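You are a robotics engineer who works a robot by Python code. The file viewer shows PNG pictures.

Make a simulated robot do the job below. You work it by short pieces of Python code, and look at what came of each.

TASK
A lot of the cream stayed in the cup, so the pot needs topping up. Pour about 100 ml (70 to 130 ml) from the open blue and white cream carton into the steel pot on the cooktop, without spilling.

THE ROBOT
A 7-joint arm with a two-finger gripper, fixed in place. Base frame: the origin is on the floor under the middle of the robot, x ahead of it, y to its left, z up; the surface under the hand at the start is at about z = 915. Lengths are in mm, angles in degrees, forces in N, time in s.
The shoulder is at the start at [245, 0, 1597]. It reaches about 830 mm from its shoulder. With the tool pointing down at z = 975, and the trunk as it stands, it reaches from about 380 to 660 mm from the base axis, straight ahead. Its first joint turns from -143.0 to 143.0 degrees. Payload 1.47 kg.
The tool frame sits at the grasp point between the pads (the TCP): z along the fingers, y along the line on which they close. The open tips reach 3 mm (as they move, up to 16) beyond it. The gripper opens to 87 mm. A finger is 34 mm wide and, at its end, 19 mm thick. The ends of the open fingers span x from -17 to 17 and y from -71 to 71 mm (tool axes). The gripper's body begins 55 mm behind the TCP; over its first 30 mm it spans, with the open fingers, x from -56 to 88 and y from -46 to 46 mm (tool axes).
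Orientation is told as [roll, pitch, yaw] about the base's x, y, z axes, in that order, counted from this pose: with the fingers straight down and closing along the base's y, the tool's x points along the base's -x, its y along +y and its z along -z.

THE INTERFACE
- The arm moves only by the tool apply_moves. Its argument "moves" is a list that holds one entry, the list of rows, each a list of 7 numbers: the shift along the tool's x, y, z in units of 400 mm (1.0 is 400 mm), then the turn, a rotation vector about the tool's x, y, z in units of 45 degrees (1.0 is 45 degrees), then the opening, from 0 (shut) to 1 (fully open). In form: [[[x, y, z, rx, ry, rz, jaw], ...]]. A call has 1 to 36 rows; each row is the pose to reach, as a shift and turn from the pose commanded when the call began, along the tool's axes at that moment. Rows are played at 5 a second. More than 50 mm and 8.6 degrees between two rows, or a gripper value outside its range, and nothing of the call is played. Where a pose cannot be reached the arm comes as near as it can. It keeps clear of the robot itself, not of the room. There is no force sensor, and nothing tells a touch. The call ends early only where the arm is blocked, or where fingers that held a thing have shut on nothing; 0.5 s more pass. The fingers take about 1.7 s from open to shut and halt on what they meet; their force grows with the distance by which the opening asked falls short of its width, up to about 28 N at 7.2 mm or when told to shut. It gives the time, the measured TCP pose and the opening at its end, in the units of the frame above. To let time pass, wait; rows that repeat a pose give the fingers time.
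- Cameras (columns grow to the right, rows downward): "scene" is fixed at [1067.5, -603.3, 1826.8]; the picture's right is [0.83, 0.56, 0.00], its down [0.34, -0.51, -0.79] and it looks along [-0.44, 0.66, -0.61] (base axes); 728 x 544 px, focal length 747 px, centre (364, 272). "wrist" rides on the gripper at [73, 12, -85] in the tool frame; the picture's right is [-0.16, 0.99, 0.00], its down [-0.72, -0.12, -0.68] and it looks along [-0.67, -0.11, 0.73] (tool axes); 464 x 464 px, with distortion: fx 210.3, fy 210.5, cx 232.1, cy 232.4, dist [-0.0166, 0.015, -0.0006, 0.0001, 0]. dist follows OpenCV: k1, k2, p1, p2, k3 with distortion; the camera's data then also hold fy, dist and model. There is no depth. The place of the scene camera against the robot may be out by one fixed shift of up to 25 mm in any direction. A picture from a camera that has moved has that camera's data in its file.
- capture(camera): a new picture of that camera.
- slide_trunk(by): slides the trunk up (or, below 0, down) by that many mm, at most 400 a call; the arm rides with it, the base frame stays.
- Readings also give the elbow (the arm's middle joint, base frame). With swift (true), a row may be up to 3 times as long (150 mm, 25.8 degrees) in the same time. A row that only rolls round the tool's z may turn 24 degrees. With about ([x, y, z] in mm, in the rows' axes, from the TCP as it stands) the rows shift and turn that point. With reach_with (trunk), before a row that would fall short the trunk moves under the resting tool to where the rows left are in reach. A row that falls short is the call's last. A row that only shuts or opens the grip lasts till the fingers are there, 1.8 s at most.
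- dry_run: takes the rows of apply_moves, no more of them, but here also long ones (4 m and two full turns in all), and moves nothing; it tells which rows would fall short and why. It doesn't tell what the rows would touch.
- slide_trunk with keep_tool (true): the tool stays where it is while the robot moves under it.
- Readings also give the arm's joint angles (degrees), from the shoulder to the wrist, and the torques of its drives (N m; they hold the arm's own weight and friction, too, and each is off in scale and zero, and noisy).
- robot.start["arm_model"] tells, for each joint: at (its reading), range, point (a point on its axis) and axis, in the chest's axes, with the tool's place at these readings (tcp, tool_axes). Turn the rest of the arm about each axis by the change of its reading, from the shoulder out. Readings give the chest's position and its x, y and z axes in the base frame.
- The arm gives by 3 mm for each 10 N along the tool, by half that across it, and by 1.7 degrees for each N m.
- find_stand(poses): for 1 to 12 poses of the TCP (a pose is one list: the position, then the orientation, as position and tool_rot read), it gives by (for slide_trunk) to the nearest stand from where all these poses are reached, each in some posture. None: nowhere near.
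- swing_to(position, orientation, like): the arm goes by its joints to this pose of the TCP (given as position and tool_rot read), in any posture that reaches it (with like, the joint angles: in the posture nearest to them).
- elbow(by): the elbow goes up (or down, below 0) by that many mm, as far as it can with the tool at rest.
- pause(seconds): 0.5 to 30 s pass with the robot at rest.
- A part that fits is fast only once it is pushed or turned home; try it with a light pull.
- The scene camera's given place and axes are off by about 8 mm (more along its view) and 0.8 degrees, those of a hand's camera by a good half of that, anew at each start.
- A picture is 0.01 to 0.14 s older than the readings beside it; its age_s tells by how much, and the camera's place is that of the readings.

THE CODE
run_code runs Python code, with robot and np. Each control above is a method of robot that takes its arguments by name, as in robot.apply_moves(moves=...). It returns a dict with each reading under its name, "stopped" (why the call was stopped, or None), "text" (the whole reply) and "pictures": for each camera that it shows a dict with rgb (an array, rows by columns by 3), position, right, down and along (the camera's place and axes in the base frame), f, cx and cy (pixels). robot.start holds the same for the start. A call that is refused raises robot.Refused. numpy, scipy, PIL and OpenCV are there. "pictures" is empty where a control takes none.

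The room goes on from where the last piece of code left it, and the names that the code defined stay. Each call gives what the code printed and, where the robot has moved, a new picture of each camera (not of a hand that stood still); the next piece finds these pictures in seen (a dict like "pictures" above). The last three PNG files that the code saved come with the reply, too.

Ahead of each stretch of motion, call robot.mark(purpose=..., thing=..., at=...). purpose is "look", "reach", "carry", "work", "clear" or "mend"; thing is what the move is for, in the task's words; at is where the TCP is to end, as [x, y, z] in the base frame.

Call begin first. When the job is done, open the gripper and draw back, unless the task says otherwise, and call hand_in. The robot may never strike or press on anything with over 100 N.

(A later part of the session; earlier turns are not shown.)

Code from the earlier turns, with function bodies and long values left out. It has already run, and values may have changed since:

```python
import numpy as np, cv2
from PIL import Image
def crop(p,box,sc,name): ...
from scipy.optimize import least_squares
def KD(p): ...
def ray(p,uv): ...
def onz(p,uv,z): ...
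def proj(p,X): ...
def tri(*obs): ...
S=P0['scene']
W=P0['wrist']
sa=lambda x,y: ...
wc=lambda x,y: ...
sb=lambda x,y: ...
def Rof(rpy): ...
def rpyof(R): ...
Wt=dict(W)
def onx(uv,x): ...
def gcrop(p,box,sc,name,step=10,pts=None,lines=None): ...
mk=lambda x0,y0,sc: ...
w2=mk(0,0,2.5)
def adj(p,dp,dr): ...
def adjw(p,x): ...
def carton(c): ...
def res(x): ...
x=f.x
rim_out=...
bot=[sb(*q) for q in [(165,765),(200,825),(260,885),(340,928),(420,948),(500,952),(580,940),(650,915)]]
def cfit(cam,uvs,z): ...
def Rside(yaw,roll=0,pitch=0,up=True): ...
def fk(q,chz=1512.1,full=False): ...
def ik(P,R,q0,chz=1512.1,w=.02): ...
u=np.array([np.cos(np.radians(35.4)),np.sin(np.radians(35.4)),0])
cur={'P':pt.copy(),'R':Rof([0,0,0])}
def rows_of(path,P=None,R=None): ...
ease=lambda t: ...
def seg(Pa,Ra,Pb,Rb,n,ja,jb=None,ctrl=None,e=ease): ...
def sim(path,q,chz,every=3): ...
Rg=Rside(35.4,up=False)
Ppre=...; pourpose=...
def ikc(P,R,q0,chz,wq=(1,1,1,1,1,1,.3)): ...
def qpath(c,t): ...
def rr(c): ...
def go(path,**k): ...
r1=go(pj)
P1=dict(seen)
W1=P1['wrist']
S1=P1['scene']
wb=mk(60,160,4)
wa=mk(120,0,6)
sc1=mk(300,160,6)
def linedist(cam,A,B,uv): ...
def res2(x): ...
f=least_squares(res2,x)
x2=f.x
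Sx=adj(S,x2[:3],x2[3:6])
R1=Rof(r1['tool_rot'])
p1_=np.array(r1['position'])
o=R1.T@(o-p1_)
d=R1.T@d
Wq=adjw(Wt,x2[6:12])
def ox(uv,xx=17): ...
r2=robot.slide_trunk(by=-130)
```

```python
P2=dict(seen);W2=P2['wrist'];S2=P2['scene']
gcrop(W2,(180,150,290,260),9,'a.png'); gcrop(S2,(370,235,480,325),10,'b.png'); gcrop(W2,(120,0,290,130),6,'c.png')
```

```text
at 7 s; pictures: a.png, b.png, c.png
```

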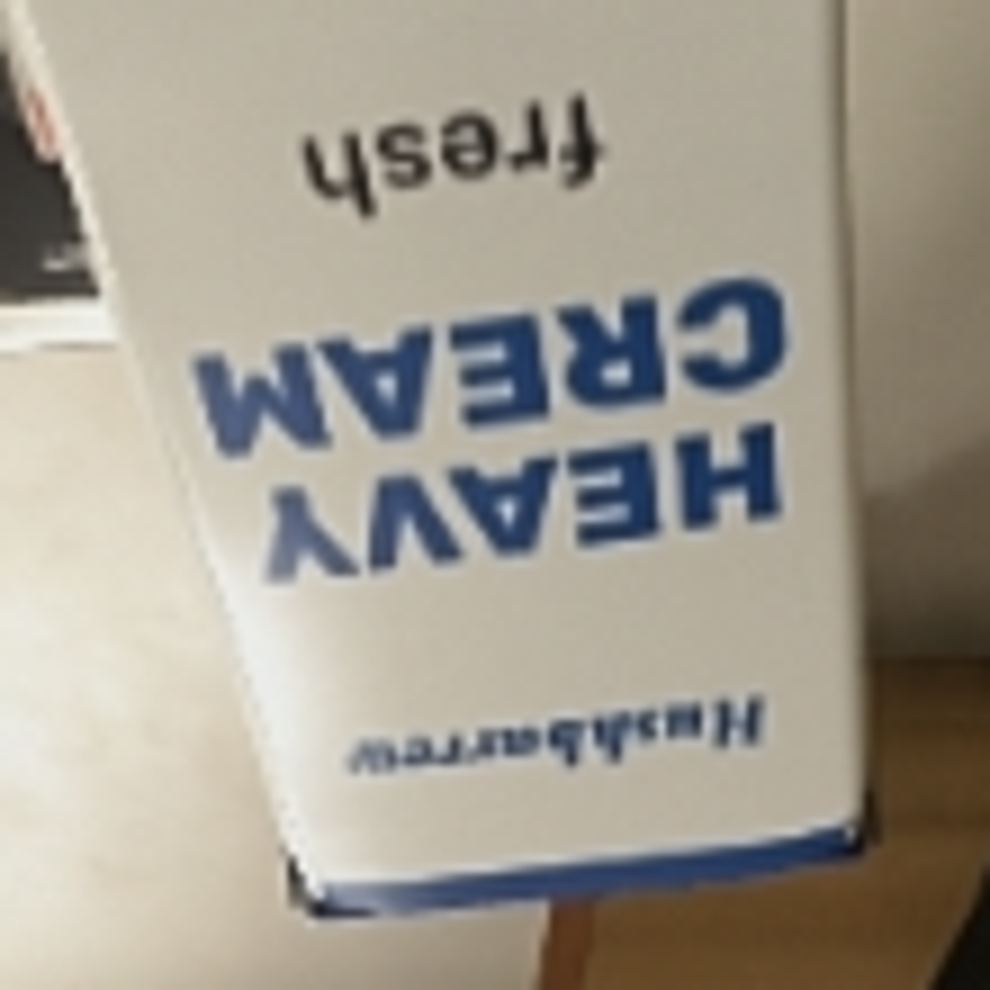

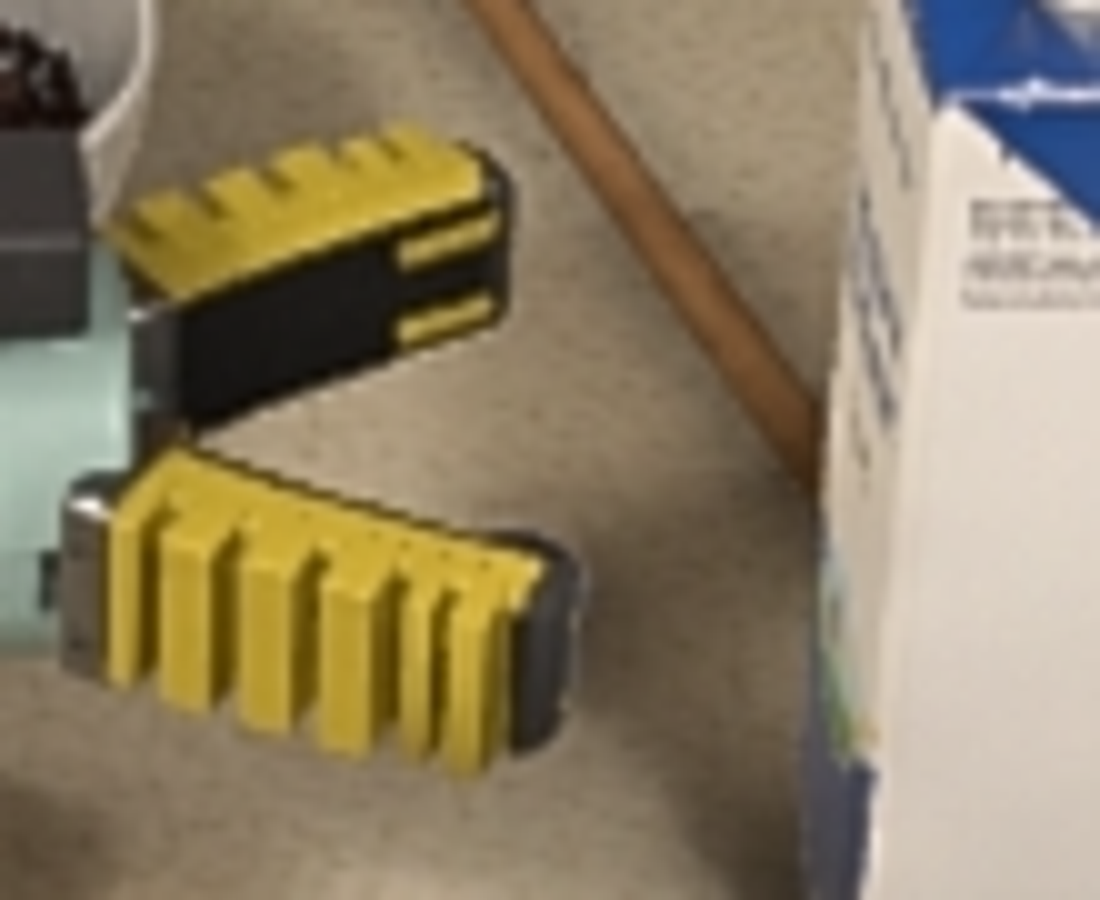

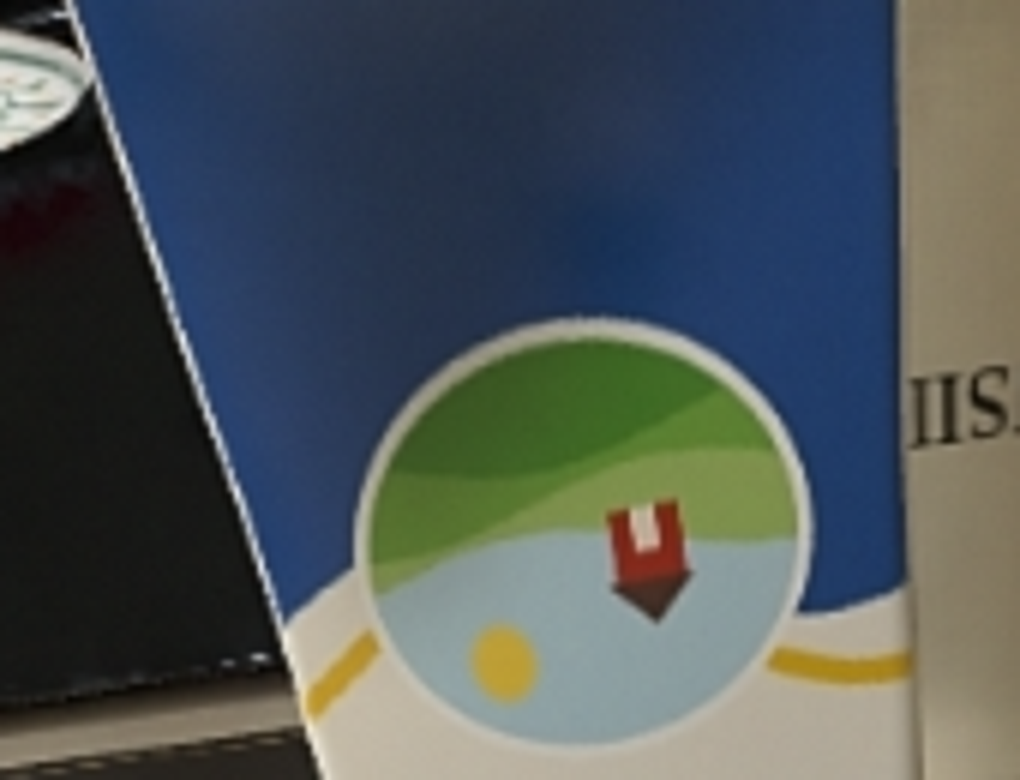

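```python
wd=mk(180,150,9);we=mk(120,0,6);sc2=mk(370,235,10)
R2=Rof(r2['tool_rot']);p2_=np.array(r2['position'])
def res3(x):
    r=list(res2(x));C=carton(x[12:18]);Wy=adjw(W2,x[6:12]);Sy=adj(S,x[:3],x[3:6]);Wq=adjw(Wt,x[6:12])
    for ijk,uv in[((-1,1,1),wd(862,855)),((-1,-1,1),wd(312,917))]:r+=list((proj(Wy,C(*ijk))[0]-uv)/.7)
    for j,uv in[(1,we(898,5)),(1,we(922,770)),(1,wd(850,300)),(-1,we(64,5)),(-1,we(325,778)),(-1,wd(103,298))]:r.append(linedist(Wy,C(-1,j,0),C(-1,j,1),uv)/.7)
    yy,zz=x[-2:]
    r+=list((proj(Wq,[17,yy,zz])[0]-wb(1240,122))/1.5)+list((proj(Wq,[17,-yy,zz])[0]-wb(110,270))/1.5)
    for (p,R),sg,uv in[((p1_,R1),1,sc1(686,130)),((p1_,R1),-1,sc1(731,415)),((p2_,R2),1,sc2(418,120)),((p2_,R2),-1,sc2(487,625))]:
        r+=list((proj(Sy,p+R@[-17,sg*yy,zz])[0]-uv)/.8)
    return np.array(r)
f=least_squares(res3,np.r_[x2,64,-9]);x3=f.x
print(np.round(x3[:12],2).tolist(),x3[12:18],x3[-2:],f.cost);print(res3(x3)[-22:])
Sx=adj(S,x3[:3],x3[3:6]);Wq=adjw(Wt,x3[6:12])
for n,q in {'R0':(835,508),'R1':(900,390),'R2':(945,295),'R3':(985,190),'R4':(1012,110),'R5':(1060,80)}.items():print(n,ox(wb(*q)),ox(wb(*q),15.5))
for z in(1010,1020,1030):print('rim',z,*cfit(Sx,rim_out,z))
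for z in(915,920,925):print('bot',z,*cfit(Sx,bot,z))
print('spout',tri((Sx,sa(435,213)),(adjw(W,x3[6:12]),wc(353,762))))
print('spout outer/inner width',np.linalg.norm(onz(Sx,sa(383,213),1139)-onz(Sx,sa(490,213),1139)),np.linalg.norm(onz(Sx,sa(393,213),1139)-onz(Sx,sa(479,213),1139)))
for z in(1005,1015,1025):print('handle',z,[onz(Sx,sb(*q),z)[:2] for q in[(160,240),(240,150),(350,118),(450,132)]],'near',[onz(Sx,sb(*q),z)[:2] for q in[(520,870),(740,865),(857,720)]])
```

```text
[-3.39, 4.54, -14.18, -0.54, -0.11, -0.35, 3.37, -1.23, -3.95, -0.49, 0.12, 0.06] [677.6 314.8  35.3  64.8  66.1 209.9] [67.5 -7.2] 19.591729193660598
[ 0.5  0.5 -0.1  0.7  0.4 -0.7  0.1  0.8  0.1  0.4 -0.2 -0.8  0.  -0.9 -0.8 -0.9 -0.1 -0.1 -0.8 -0.5 -0.6 -0.3]
R0 [ 17.   18.2 -51. ] [ 15.5  18.2 -50.1]
R1 [ 17.   25.1 -40.1] [ 15.5  25.3 -38.9]
R2 [ 17.   31.2 -29.3] [ 15.5  31.6 -27.8]
R3 [ 17.   38.6 -14.3] [ 15.5  39.2 -12.5]
R4 [17.  45.3 -0. ] [15.5 46.1  2.3]
R5 [17.  52.4  5. ] [15.5 53.4  7.4]
rim 1010 [682.2  39.6  85.5] 0.83
rim 1020 [687.   31.7  84.4] 0.82
rim 1030 [691.8  23.7  83.3] 0.81
bot 915 [681.8  36.6  81.5] 0.15
bot 920 [684.  33.  81.] 0.15
bot 925 [686.1  29.5  80.6] 0.15
spout (array([ 677.2,  313.9, 1138.4]), [0.1, 0.1])
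spout outer/inner width 24.130180169955587 19.394373967289436
handle 1005 [array([578. ,  49.8]), array([576.3,  88. ]), array([593.4, 113.7]), array([618.1, 123.6])] near [array([756.1, -65.2]), array([795.7, -37.4]), array([798. ,  12.1])]
handle 1015 [array([584. ,  41.8]), array([582.3,  79.5]), array([599.3, 104.9]), array([623.6, 114.7])] near [array([759.9, -71.8]), array([799. , -44.4]), array([801.3,   4.5])]
handle 1025 [array([590. ,  33.7]), array([588.4,  71. ]), array([605.1,  96.1]), array([629.1, 105.7])] near [array([763.8, -78.4]), array([802.3, -51.3]), array([804.6,  -3. ])]
at 7 s; pictures: none, as the robot has not moved
```

```python
C0=np.array([677.6,314.8,1033.]);POT=np.array([685.5,33,1018.])
Pg=C0-u*14.5
lipT=np.array([-105.5,-10,14.5])
app=seg(cur['P'],Rg,Pg,Rg,8,.86)
Pa,Ra=pourpose(25,10,150,40)
test=app+seg(Pg,Rg,Pa,Ra,12,.86,ctrl=Pg+[0,0,130])+[(*pourpose(th,10,h),.86) for th,h in zip(np.linspace(25,100,15),np.linspace(150,50,15))]
d=robot.dry_run(moves=[rows_of(test)]);print(d['text'])
if 'every row' in d['text']:
    robot.mark(purpose='reach',thing='cream carton',at=[float(v) for v in Pg])
    r3=go(app+[(Pg,Rg,0.)])
```

```text
every row is in reach
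time_s: 10.5
position: [667.3, 305.9, 1035.8]
tool_rot: [-102.3, -89.7, 137.9]
opening: 67.9
joint angles: [-23.6, 5.0, -7.4, 15.6, -38.1, 4.2, 22.8]
joint torques: [-0.42, 6.03, 0.33, 1.82, 0.24, 0.0, 0.12]
elbow: [358.4, 103.3, 1062.6]
joints allow a turn about the tool's z of: [210.0, -200.0]
trunk travel left (down, up): [-757.0, 483.0]
chest position: [1.1, 0.6, 1382.4]
chest axes: [[1.0, 0.0, 0.0003], [0.0, 1.0, 0.0002], [-0.0003, -0.0002, 1.0]]
err [ 1.5 -0.5  2.8] [-0.2, -0.22, 0.2] stopped None
at 11 s; pictures: scene, wrist
```

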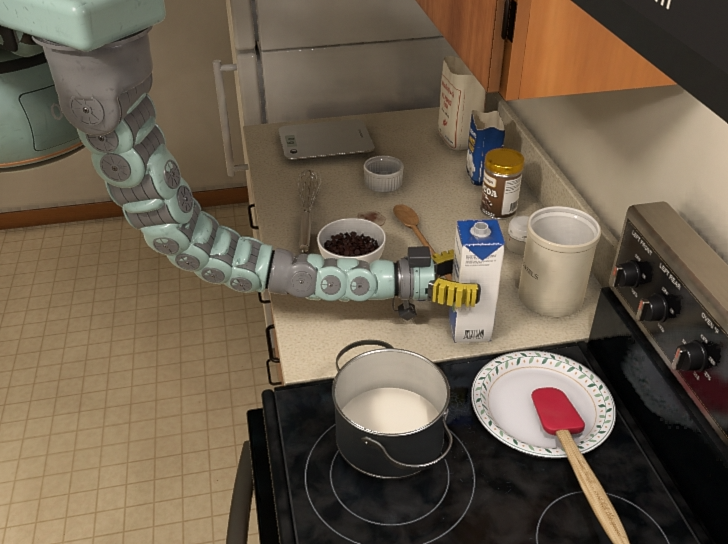

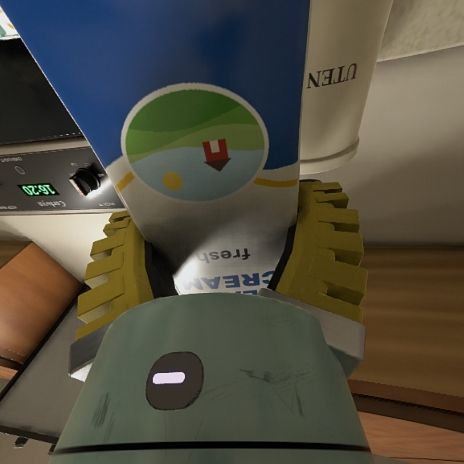

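```python
P3=dict(seen);W3=P3['wrist'];S3=P3['scene']
Cc=carton(x3[12:18])
gcrop(S3,(410,205,520,355),7,'a.png',pts=proj(Sx,[Cc(i,j,k) for i in(-1,1) for j in(-1,1) for k in(0,1)]))
gcrop(W3,(60,140,390,380),3.5,'b.png')
from scipy.ndimage import map_coordinates,gaussian_filter1d
def unwrap(img,ang,zs,r=79.,c=None):
    c=POT if c is None else c
    A,Z=np.meshgrid(np.radians(ang),zs)
    X=np.stack([c[0]+r*np.cos(A),c[1]+r*np.sin(A),Z],-1).reshape(-1,3)
    uv=proj(Sx,X)
    return np.stack([map_coordinates(img[...,k].astype(float),[uv[:,1],uv[:,0]],order=1).reshape(A.shape) for k in range(3)],-1)
ang=np.arange(180,66,-.5);zs=np.arange(1025,915,-.25)
U=unwrap(S['rgb'],ang,zs)
Image.fromarray(U.astype(np.uint8)).resize((912,880)).save('c.png')
def level(img,show=True):
    zs=np.arange(925,955,.1);out=[]
    for a0 in range(78,170,10):
        g=unwrap(img,np.arange(a0,a0+10,.25),zs).mean((1,2))
        from scipy.special import erf
        best=None
        for z0 in(934,938,942,946):
            m=lambda p:p[0]+p[1]*(zs-p[3])*(zs>p[3])+p[5]*(zs-p[3])*(zs<=p[3])+p[2]*.5*(1-erf((zs-p[3])/p[4]))
            f=least_squares(lambda p:m(p)-g,[g[-1],0,g[0]-g[-1],z0,1.6,0],bounds=([0,-3,-200,927,1,-3],[300,3,200,953,3,3]))
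            if best is None or f.cost<best.cost:best=f
        out.append((best.x[3],best.x[2]))
    out=np.array(out)
    if show:print('z',np.round(out[:,0],2).tolist(),'\n contrast',np.round(out[:,1]).tolist())
    return out
LL=[level(q['rgb']) for q in(S,S1,S2,S3)]
L0=np.mean(LL,0)
```

```text
z [938.57, 938.32, 938.25, 938.19, 937.91, 938.25, 938.32, 938.47, 938.48, 938.63] 
 contrast [45.0, 69.0, 66.0, 61.0, 65.0, 45.0, 24.0, 17.0, 13.0, 24.0]
z [938.56, 938.35, 938.25, 938.2, 937.91, 938.26, 938.25, 938.56, 938.44, 938.56] 
 contrast [45.0, 68.0, 67.0, 62.0, 65.0, 45.0, 25.0, 18.0, 13.0, 24.0]
z [938.55, 938.32, 938.24, 938.18, 937.9, 938.26, 938.26, 938.52, 938.39, 938.57] 
 contrast [45.0, 69.0, 67.0, 61.0, 65.0, 45.0, 25.0, 18.0, 13.0, 24.0]
z [938.56, 938.33, 938.24, 938.19, 937.9, 938.26, 938.28, 938.38, 938.38, 938.58] 
 contrast [44.0, 68.0, 67.0, 61.0, 65.0, 44.0, 24.0, 18.0, 13.0, 23.0]
at 11 s; pictures: a.png, b.png, c.png
```

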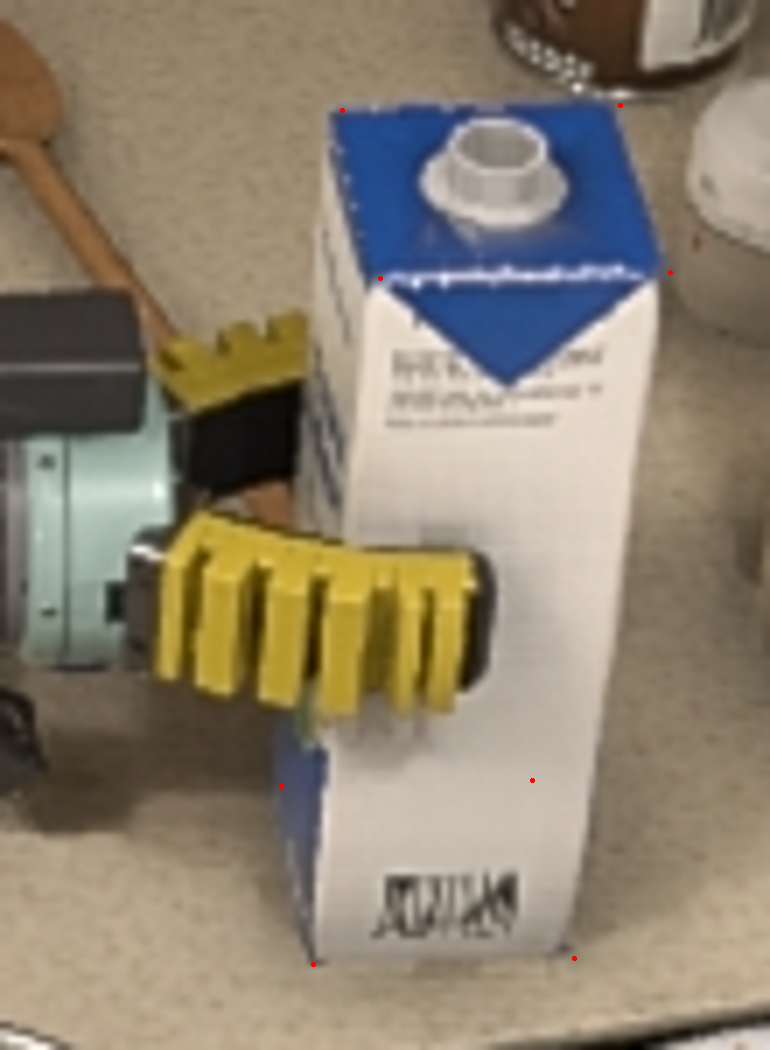

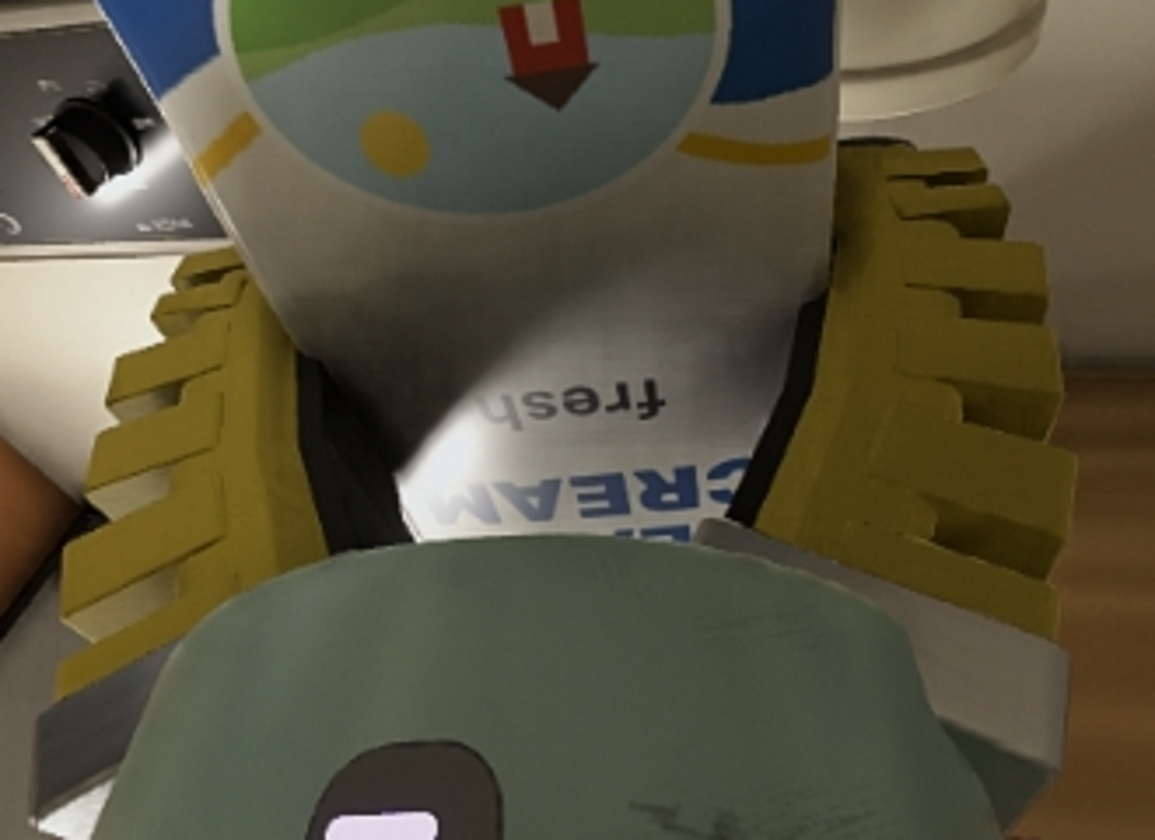

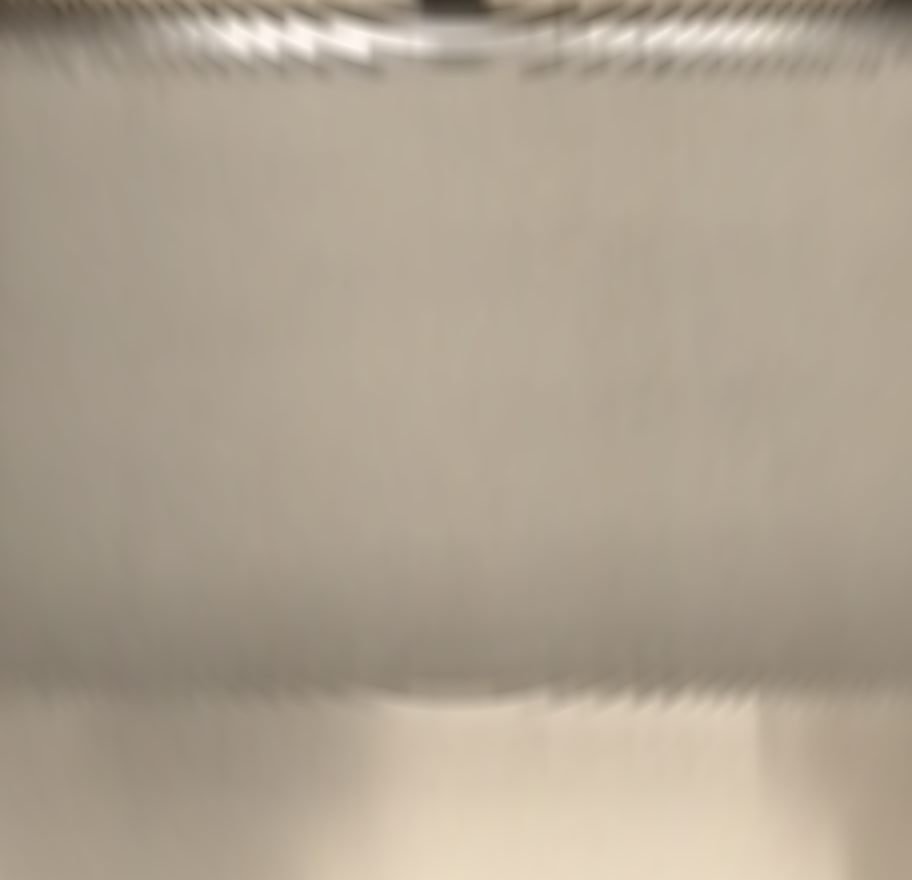

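```python
Pl=Pg+np.array([-2,-12,55.])
robot.mark(purpose='carry',thing='cream carton',at=[float(v) for v in Pl])
r4=go(seg(Pg,Rg,Pl,Rg,7,0.,ctrl=Pg+[0,0,35]))
print(r4['pictures'].keys())
```

```text
time_s: 12.3
position: [664.8, 293.9, 1088.2]
tool_rot: [-24.6, -89.7, 60.1]
opening: 68.3
joint angles: [-41.7, 3.3, 5.6, 21.8, -26.8, -3.1, 37.6]
joint torques: [-0.43, 15.03, 3.28, 7.58, -0.22, 3.99, 0.07]
elbow: [368.7, 69.4, 1072.3]
joints allow a turn about the tool's z of: [290.0, -290.0]
trunk travel left (down, up): [-757.0, 483.0]
chest position: [0.7, 0.4, 1382.3]
chest axes: [[1.0, 0.0, -0.0004], [0.0, 1.0, -0.0002], [0.0004, 0.0002, 1.0]]
err [ 1.  -0.5  0.2] [-0.26, 0.15, 0.1] stopped None
dict_keys([])
at 12 s; pictures: scene, wrist
```

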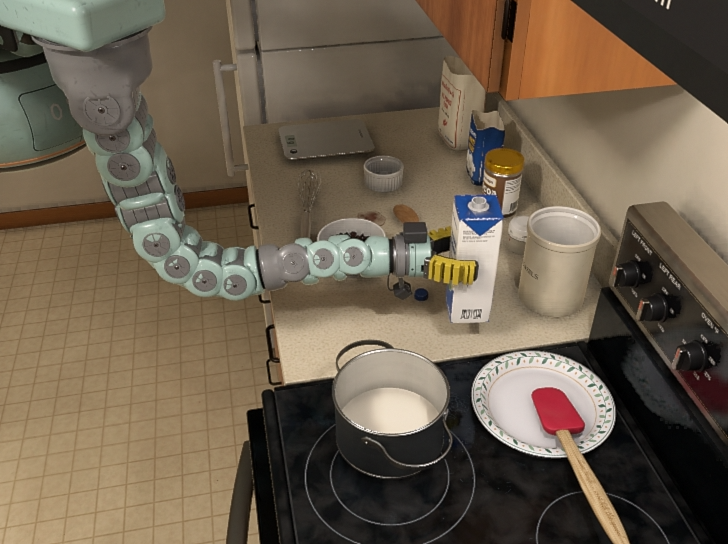

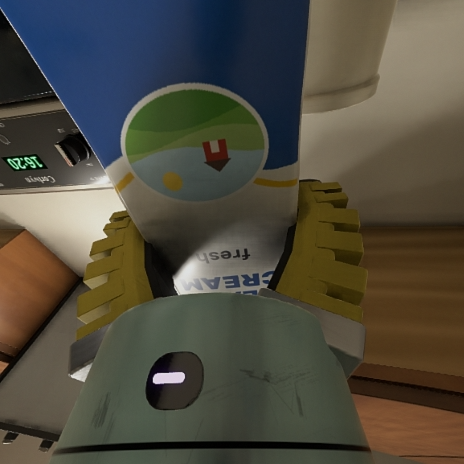

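```python
from scipy.spatial import cKDTree
P4=dict(seen);S4=P4['scene'];W4=P4['wrist']
R4=Rof(r4['tool_rot']);p4_=np.array(r4['position'])
# carton in the tool frame
xb,xt,xs,zc=120.5,-89.5,-103.,11.5
def boxpts(x0,x1,y0,y1,z0,z1,st=8):
    g=np.stack(np.meshgrid(*[np.linspace(a,b,max(2,int(abs(b-a)/st)+1)) for a,b in((x0,x1),(y0,y1),(z0,z1))]),-1).reshape(-1,3);return g
corn=np.array([[a,b,zc+c] for a in(xb,xt) for b in(-33,33) for c in(-32.5,32.5)]+[[xs,0,zc]])
gcrop(S4,(410,180,520,330),7,'a.png',pts=proj(Sx,p4_+corn@R4.T))
aa=np.radians(np.arange(0,360,15))
cyl=np.array([[rad*np.cos(a),rad*np.sin(a),z] for z,rad in[(zz,38 if zz>-150 else 50) for zz in range(-260,-54,12)] for a in aa])
body=np.vstack([boxpts(xt,xb,-34,34,zc-33,zc+33),boxpts(-17,17,-62,62,-55,10),boxpts(-58,-30,-20,20,-105,-60),boxpts(40,102,-5,30,-115,-75),cyl])
a2=np.radians(np.arange(0,360,3))
potp=np.array([[POT[0]+85*np.cos(a),POT[1]+85*np.sin(a),z] for z in np.arange(1020,915,-6) for a in a2])
hp=np.array([[POT[0]+r*np.cos(a),POT[1]+r*np.sin(a),1015] for a in np.radians(np.arange(100,178,3)) for r in np.linspace(85,85+42*np.sqrt(max(0,1-((np.degrees(a)-139)/42)**2)),6)])
T=cKDTree(np.vstack([potp,hp]))
clr=lambda P,R:T.query(P+body@R.T)[0].min()
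lipT=np.array([xs,-10,zc]);YAW=10
TH=np.arange(20,116,5.);DD=np.interp(TH,[20,35,70],[50,44,24]);HH=[]
for th,dd in zip(TH,DD):
    h=40
    while clr(*pourpose(th,YAW,h,dd))<20 or (th<45 and h<100):h+=1
    HH.append(h);print(th,round(dd),h,pourpose(th,YAW,h,dd)[0])
```

```text
20.0 50 236 [ 657.7  124.2 1160.6]
25.0 48 229 [ 656.7  130.1 1157.9]
30.0 46 205 [ 655.7  135.6 1138.8]
35.0 44 175 [ 654.9  140.6 1114.4]
40.0 41 154 [ 654.2  144.3 1099.5]
45.0 38 144 [ 653.7  147.4 1096.2]
50.0 35 137 [ 653.2  149.9 1096.5]
55.0 33 129 [ 652.9  151.8 1096.1]
60.0 30 123 [ 652.7  153.  1098.2]
65.0 27 115 [ 652.6  153.5 1098.5]
70.0 24 107 [ 652.6  153.3 1099.2]
75.0 24 96 [ 652.3  155.2 1097. ]
80.0 24 86 [ 652.1  156.2 1096. ]
85.0 24 78 [ 652.   156.5 1097. ]
90.0 24 69 [ 652.1  156.1 1097. ]
95.0 24 62 [ 652.3  154.8 1098.9]
100.0 24 53 [ 652.7  152.8 1098.7]
105.0 24 45 [ 653.2  150.1 1099.3]
110.0 24 40 [ 653.8  146.6 1102.6]
115.0 24 40 [ 654.5  142.4 1110.6]
at 12 s; pictures: a.png
```

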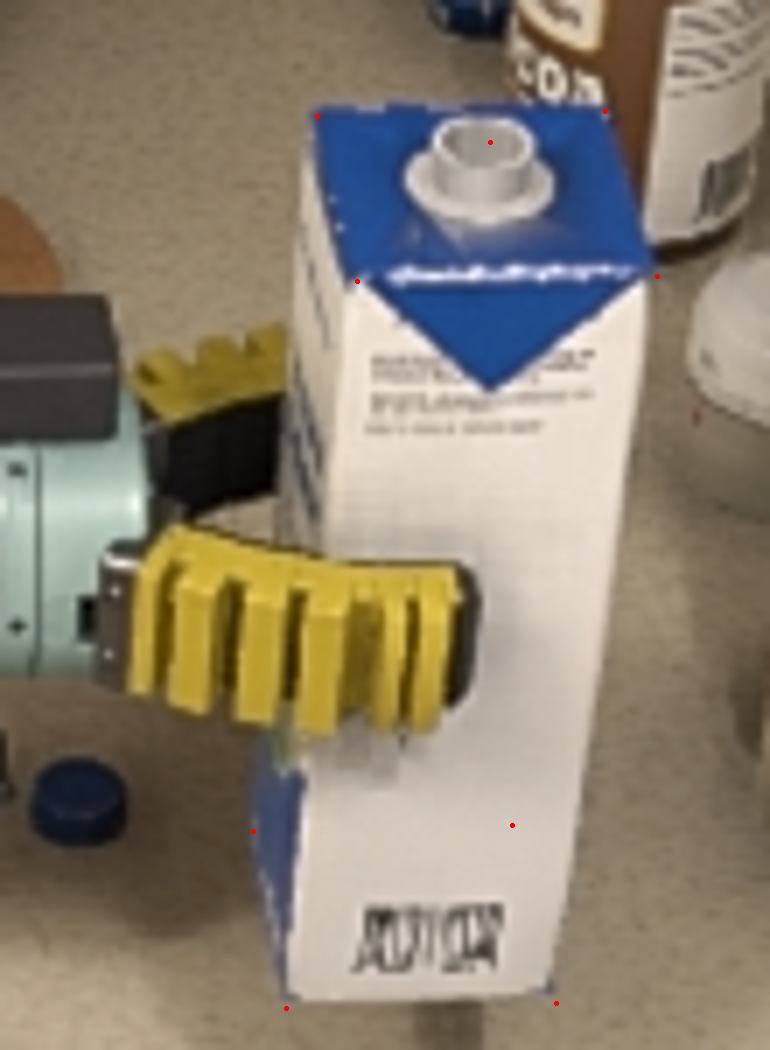

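```python
DD=np.interp(TH,[20,35,70],[50,44,28])
for yw in(0,-6,-12):
    HH=[]
    for th,dd in zip(TH,DD):
        h=35
        while clr(*pourpose(th,yw,h,dd))<18 or (th<45 and h<100):h+=1
        HH.append(h)
    print(yw,HH,[round(pourpose(th,yw,h,dd)[0][2]) for th,h,dd in zip(TH,HH,DD)])
    Pa,Ra=pourpose(TH[2],yw,HH[2],DD[2])
    test=seg(cur['P'],Rg,Pa,Ra,12,0,ctrl=cur['P']+[0,-40,70])+[(*pourpose(th,yw,h,dd),0) for th,h,dd in list(zip(TH,HH,DD))[3:]]
    print(robot.dry_run(moves=[rows_of(test)])['text'],round(min(clr(p,r) for p,r,j in test)))
```

```text
0 [234, 222, 187, 161, 146, 142, 134, 127, 120, 111, 101, 91, 83, 75, 67, 57, 46, 35, 35, 35] [1159, 1151, 1121, 1100, 1092, 1094, 1093, 1094, 1095, 1095, 1093, 1092, 1093, 1094, 1095, 1094, 1092, 1089, 1098, 1106]
every row is in reach 18
-6 [233, 210, 176, 152, 146, 142, 134, 127, 119, 109, 99, 90, 82, 74, 64, 52, 36, 35, 35, 35] [1158, 1139, 1110, 1091, 1092, 1094, 1093, 1094, 1094, 1093, 1091, 1091, 1092, 1093, 1092, 1089, 1082, 1089, 1098, 1106]
every row is in reach 18
-12 [229, 192, 162, 149, 146, 142, 134, 126, 116, 106, 98, 88, 81, 71, 58, 40, 36, 35, 35, 35] [1154, 1121, 1096, 1088, 1092, 1094, 1093, 1093, 1091, 1090, 1090, 1089, 1091, 1090, 1086, 1077, 1082, 1089, 1098, 1106]
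every row is in reach 18
at 12 s; pictures: scene, wrist
```

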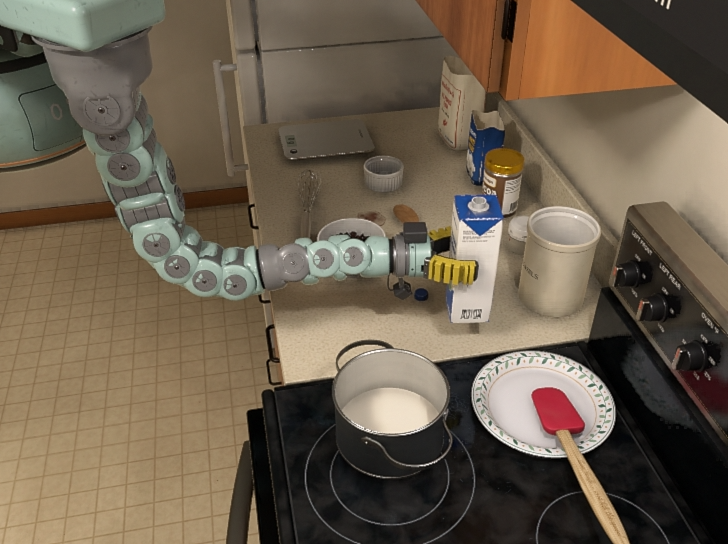

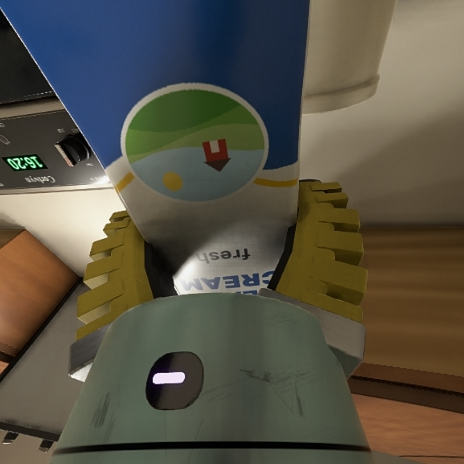

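```python
wg=mk(60,140,3.5)
print([ox(wg(*q))[1:] for q in[(1057,590),(1077,455),(1060,330),(1045,245),(1005,190),(978,150)]])
hpx=[(175,310),(160,270),(157,240),(175,200),(205,168),(240,147),(295,126),(350,117),(400,119),(450,130),(490,155)]
hp=np.array([onz(Sx,sb(*q),z) for q in hpx for z in np.arange(995,1021,3)])
T=cKDTree(np.vstack([potp,hp]))
body=np.vstack([boxpts(xt,xb,-34,34,zc-33,zc+33,6),boxpts(-17,17,-57,57,-55,10,6),boxpts(-58,-30,-20,20,-105,-60),boxpts(40,102,-5,30,-115,-75),cyl])
YAW=2;HH=[]
for th,dd in zip(TH,DD):
    h=35
    while clr(*pourpose(th,YAW,h,dd))<18 or (th<45 and h<100):h+=1
    HH.append(h)
print(HH,[round(pourpose(th,YAW,h,dd)[0][2]) for th,h,dd in zip(TH,HH,DD)])
```

```text
[array([ 41.8, -60. ]), array([ 48.4, -48.2]), array([ 53.4, -33.3]), array([ 57.5, -20.1]), array([57.5, -8.8]), array([57.7,  0.9])]
[221, 181, 154, 146, 143, 138, 127, 117, 108, 100, 92, 82, 63, 51, 44, 40, 36, 35, 35, 35] [1146, 1110, 1088, 1085, 1089, 1090, 1086, 1084, 1083, 1084, 1084, 1083, 1073, 1070, 1072, 1077, 1082, 1089, 1098, 1106]
at 12 s; pictures: none, as the robot has not moved
```

```python
def PP(th):
    P,R=pourpose(th,YAW,0,np.interp(th,TH,DD))
    P[2]=np.interp(th,[25,30,35,40,45,50,60,70,75,80,85,90,100,115],[1120,1104,1096,1092,1090,1087,1084,1083,1081,1076,1073,1074,1083,1106])
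    return P,R,0.
Pa,Ra,_=PP(35)
carry=[]
n=18
for i in range(1,n+1):
    t=ease(i/n);ct=Pl+np.array([5,-70,35.])
    carry.append(((1-t)**2*Pl+2*t*(1-t)*ct+t*t*Pa,Rside(35.4+(YAW-35.4)*t,roll=35*t**1.6,up=False),0.))
print([round(clr(p,r)) for p,r,j in carry],[round(clr(*PP(t)[:2])) for t in range(35,111,5)])
d=robot.dry_run(moves=[rows_of(carry+[PP(t) for t in range(40,106,5)])]);print(d['text'])
if 'every row' in d['text'] and min(clr(p,r) for p,r,j in carry)>15:
    robot.mark(purpose='carry',thing='cream carton',at=[float(v) for v in Pa])
    r5=go(carry)
```

```text
[84, 84, 85, 86, 87, 87, 85, 82, 74, 67, 59, 52, 45, 39, 35, 32, 30, 29] [29, 22, 19, 19, 20, 19, 19, 17, 17, 20, 20, 20, 20, 19, 22, 25]
every row is in reach
time_s: 17.0
position: [670.6, 145.2, 1097.2]
tool_rot: [90.1, -54.8, -88.5]
opening: 68.3
joint angles: [-7.6, -2.4, -25.3, 24.3, -42.7, 0.9, 27.7]
joint torques: [-0.6, 10.88, -3.4, 4.73, 0.08, 4.87, 0.14]
elbow: [296.1, 132.8, 1105.3]
joints allow a turn about the tool's z of: [350.0, -320.0]
trunk travel left (down, up): [-757.0, 483.0]
chest position: [0.7, 0.4, 1382.9]
chest axes: [[1.0, 0.0, -0.0003], [0.0, 1.0, -0.0001], [0.0003, 0.0001, 1.0]]
err [0.5 1.4 1.2] [0.2, -0.05, -0.42] stopped None
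at 17 s; pictures: scene, wrist
```

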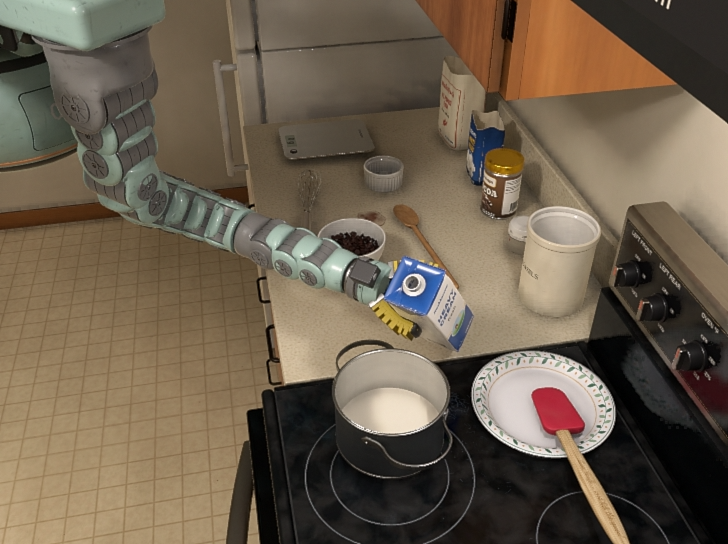

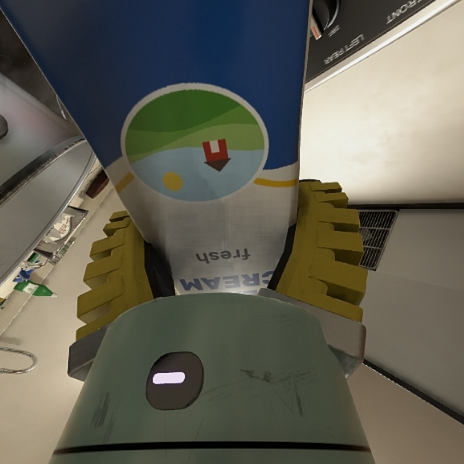

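```python
import time
def overlay(p,r,name,box=(320,240,490,450),sc=5):
    Rm=Rof(r['tool_rot']);Pm=np.array(r['position']);lip=Pm+Rm@lipT
    gcrop(p,box,sc,name,pts=proj(Sx,np.vstack([Pm+corn[:8]@Rm.T,[lip[0],lip[1],1018],[lip[0],lip[1],938]])))
    print('lip',lip,'tilt',round(np.degrees(np.arccos(-Rm[2,0])),1))
S5=seen['scene']
overlay(S5,r5,'a.png');gcrop(S5,(380,255,450,320),14,'b.png')
t=time.time();L=level(S5['rgb']);print(time.time()-t)
t=time.time();c=robot.capture(camera='scene');print(time.time()-t,c.keys(),c['text'])
```

```text
lip [ 683.9   78.  1175.6] tilt 35.2
z [938.55, 938.35, 938.27, 938.2, 937.91, 938.27, 938.3, 938.43, 938.6, 938.65] 
 contrast [45.0, 68.0, 66.0, 62.0, 65.0, 44.0, 24.0, 17.0, 14.0, 24.0]
0.33984875679016113
0.8502590656280518 dict_keys(['stopped', 'text', 'taken', 'pictures']) taken
at 17 s; pictures: a.png, b.png
```

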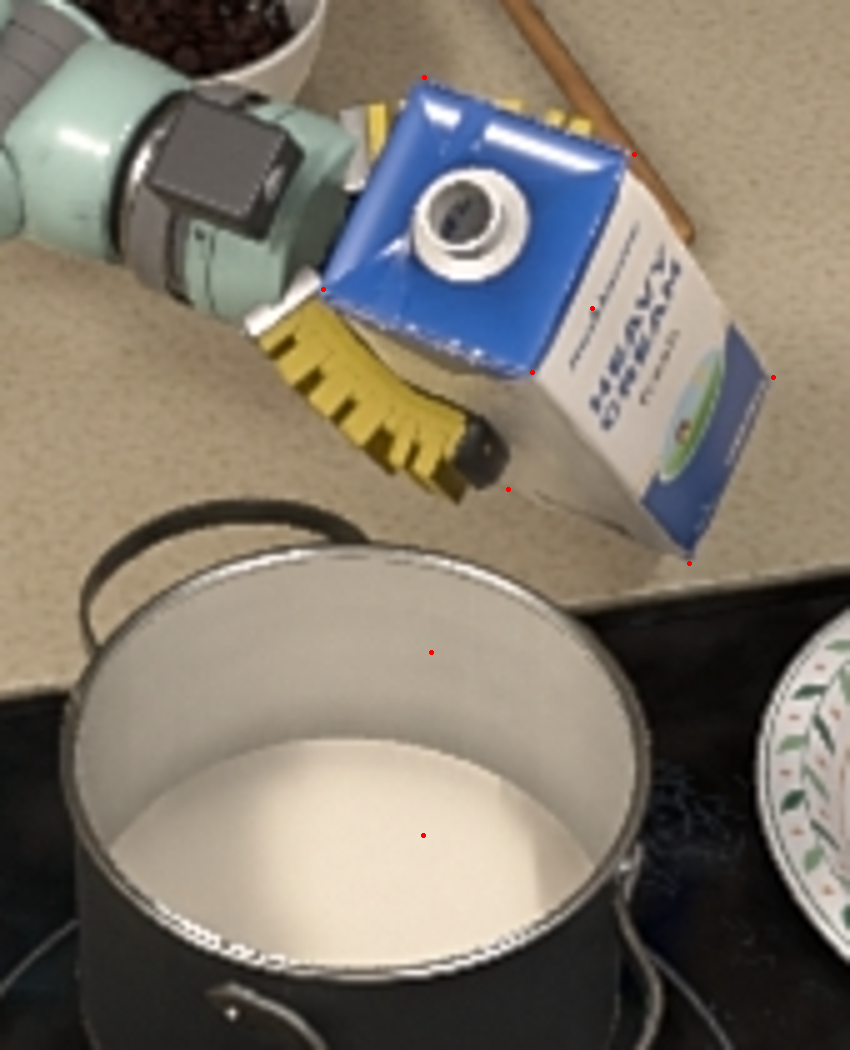

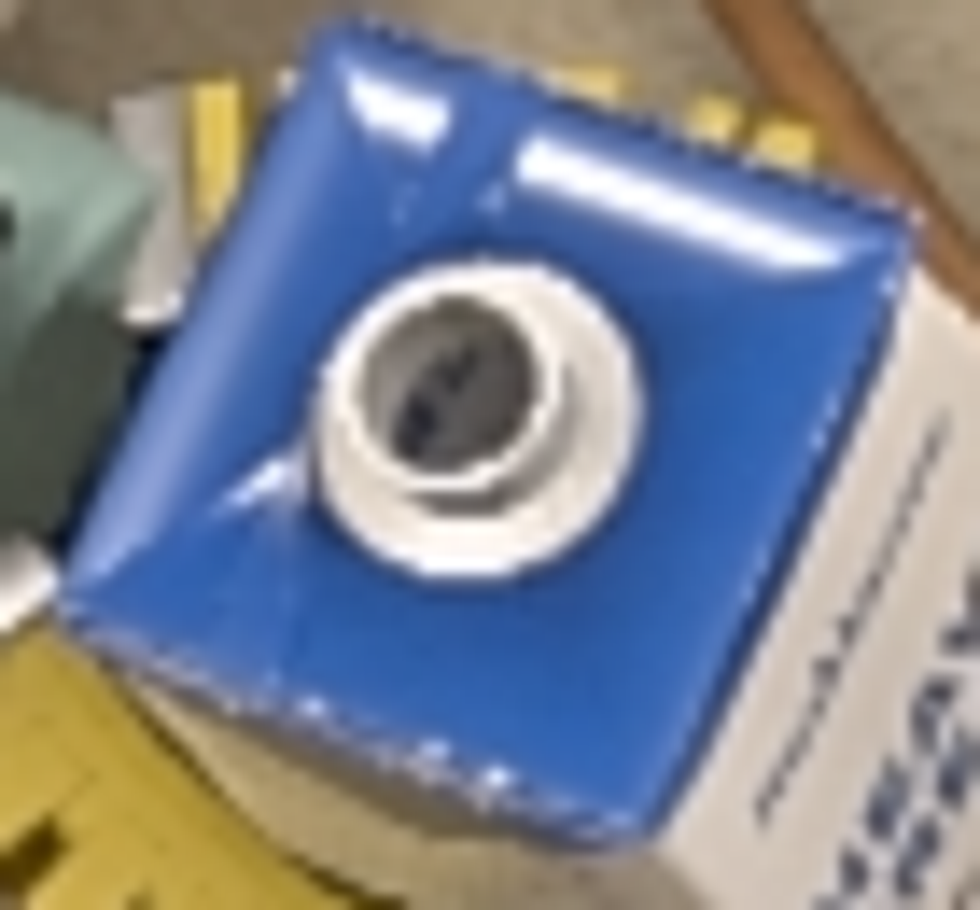

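```python
gx,gy=np.meshgrid(np.arange(xt+1.25,xb-1,.5),np.arange(-31.9,32,.2))
def vol_below(th,pt_tool):
    c,sn=np.cos(np.radians(th)),np.sin(np.radians(th))
    return ((-gx*c+gy*sn)<(-pt_tool[0]*c+pt_tool[1]*sn)).sum()*.1*63/1000
print({t:round(vol_below(t,lipT)) for t in(45,55,60,65,70,72,74,76,78,80,82,84,86,88,90,92,95,100)})
Rm=Rof(r5['tool_rot']);Pm=np.array(r5['position'])
o,d=ray(Sx,mk(380,255,14)(425,440));o=Rm.T@(o-Pm);d=Rm.T@d;h=o+d*((zc-31.5-o[2])/d[2]);print(h,vol_below(35.2,h))
ZS=np.arange(928,956,.2);AN=np.arange(80,140,.5)
A_,Z_=np.meshgrid(np.radians(AN),ZS)
UV=proj(Sx,np.stack([POT[0]+79*np.cos(A_),POT[1]+79*np.sin(A_),Z_],-1).reshape(-1,3))
def flevel(img):
    g=map_coordinates(img.astype(np.float32).mean(2),[UV[:,1],UV[:,0]],order=1).reshape(A_.shape)
    g=g.reshape(len(ZS),12,10).mean(2)
    dg=-gaussian_filter1d(g,5,axis=0,order=1,mode='nearest');out=[]
    for k in range(12):
        i=np.argmax(dg[5:-5,k])+5;a,b,c=dg[i-1:i+2,k]
        out.append(ZS[i]+.2*np.clip(.5*(a-c)/(a-2*b+c-1e-9),-1,1))
    return np.array(out)
F0=np.mean([flevel(q['rgb']) for q in(S,S1,S2,S3,S5)],0);print(np.round(F0,2).tolist())
ML=np.pi*79**2/1000
def added(img):
    d=(flevel(img)-F0)*ML;return float(np.median(d)),d
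t=time.time();print(added(S4['rgb']),time.time()-t)
robot.mark(purpose='work',thing='pour cream into the steel pot',at=[float(v) for v in PP(80)[0]])
r6=go([PP(35+23*ease(i/10)) for i in range(1,11)]);theta=58
c=robot.capture(camera='scene')['pictures']['scene'];print(added(c['rgb']))
overlay(c,r6,'a.png');gcrop(c,(375,280,445,350),14,'b.png')
```

```text
{45: 815, 55: 793, 60: 777, 65: 755, 70: 722, 72: 704, 74: 681, 76: 653, 78: 614, 80: 562, 82: 507, 84: 452, 86: 397, 88: 343, 90: 288, 92: 234, 95: 152, 100: 68}
[-24.   9. -20.] 603.9684
[938.22, 938.21, 938.23, 937.99, 937.94, 938.06, 938.24, 937.76, 937.43, 937.55, 938.05, 937.93]
(-0.028306056344763887, array([ 0.5, -0.3, -0.4,  0. ,  0. ,  0.4, -0.3, -0.1,  0.1,  0. , -0.1, -0.7])) 0.010753393173217773
time_s: 19.4
position: [670.0, 160.2, 1086.1]
tool_rot: [90.1, -32.0, -88.0]
opening: 68.3
joint angles: [-4.4, -2.4, -26.7, 22.4, -32.7, 2.7, 37.4]
joint torques: [-0.49, 10.76, -4.56, 4.66, 0.06, 4.64, 0.15]
elbow: [298.4, 139.8, 1103.3]
joints allow a turn about the tool's z of: [220.0, -240.0]
trunk travel left (down, up): [-757.0, 483.0]
chest position: [0.7, 0.4, 1382.9]
chest axes: [[1.0, 0.0, -0.0004], [0.0, 1.0, -0.0001], [0.0004, 0.0001, 1.0]]
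err [0.4 1.5 1.5] [0.0, -0.08, 0.05] stopped None
(-0.13807534372316874, array([-0.4, -0.2, -0.1,  0.3,  0.3,  0.1, -0.2,  0.2, -0.3, -0.4, -0.4,  1. ]))
lip [ 684.7   68.  1132.2] tilt 58.0
at 19 s; pictures: scene, wrist, a.png, b.png
```

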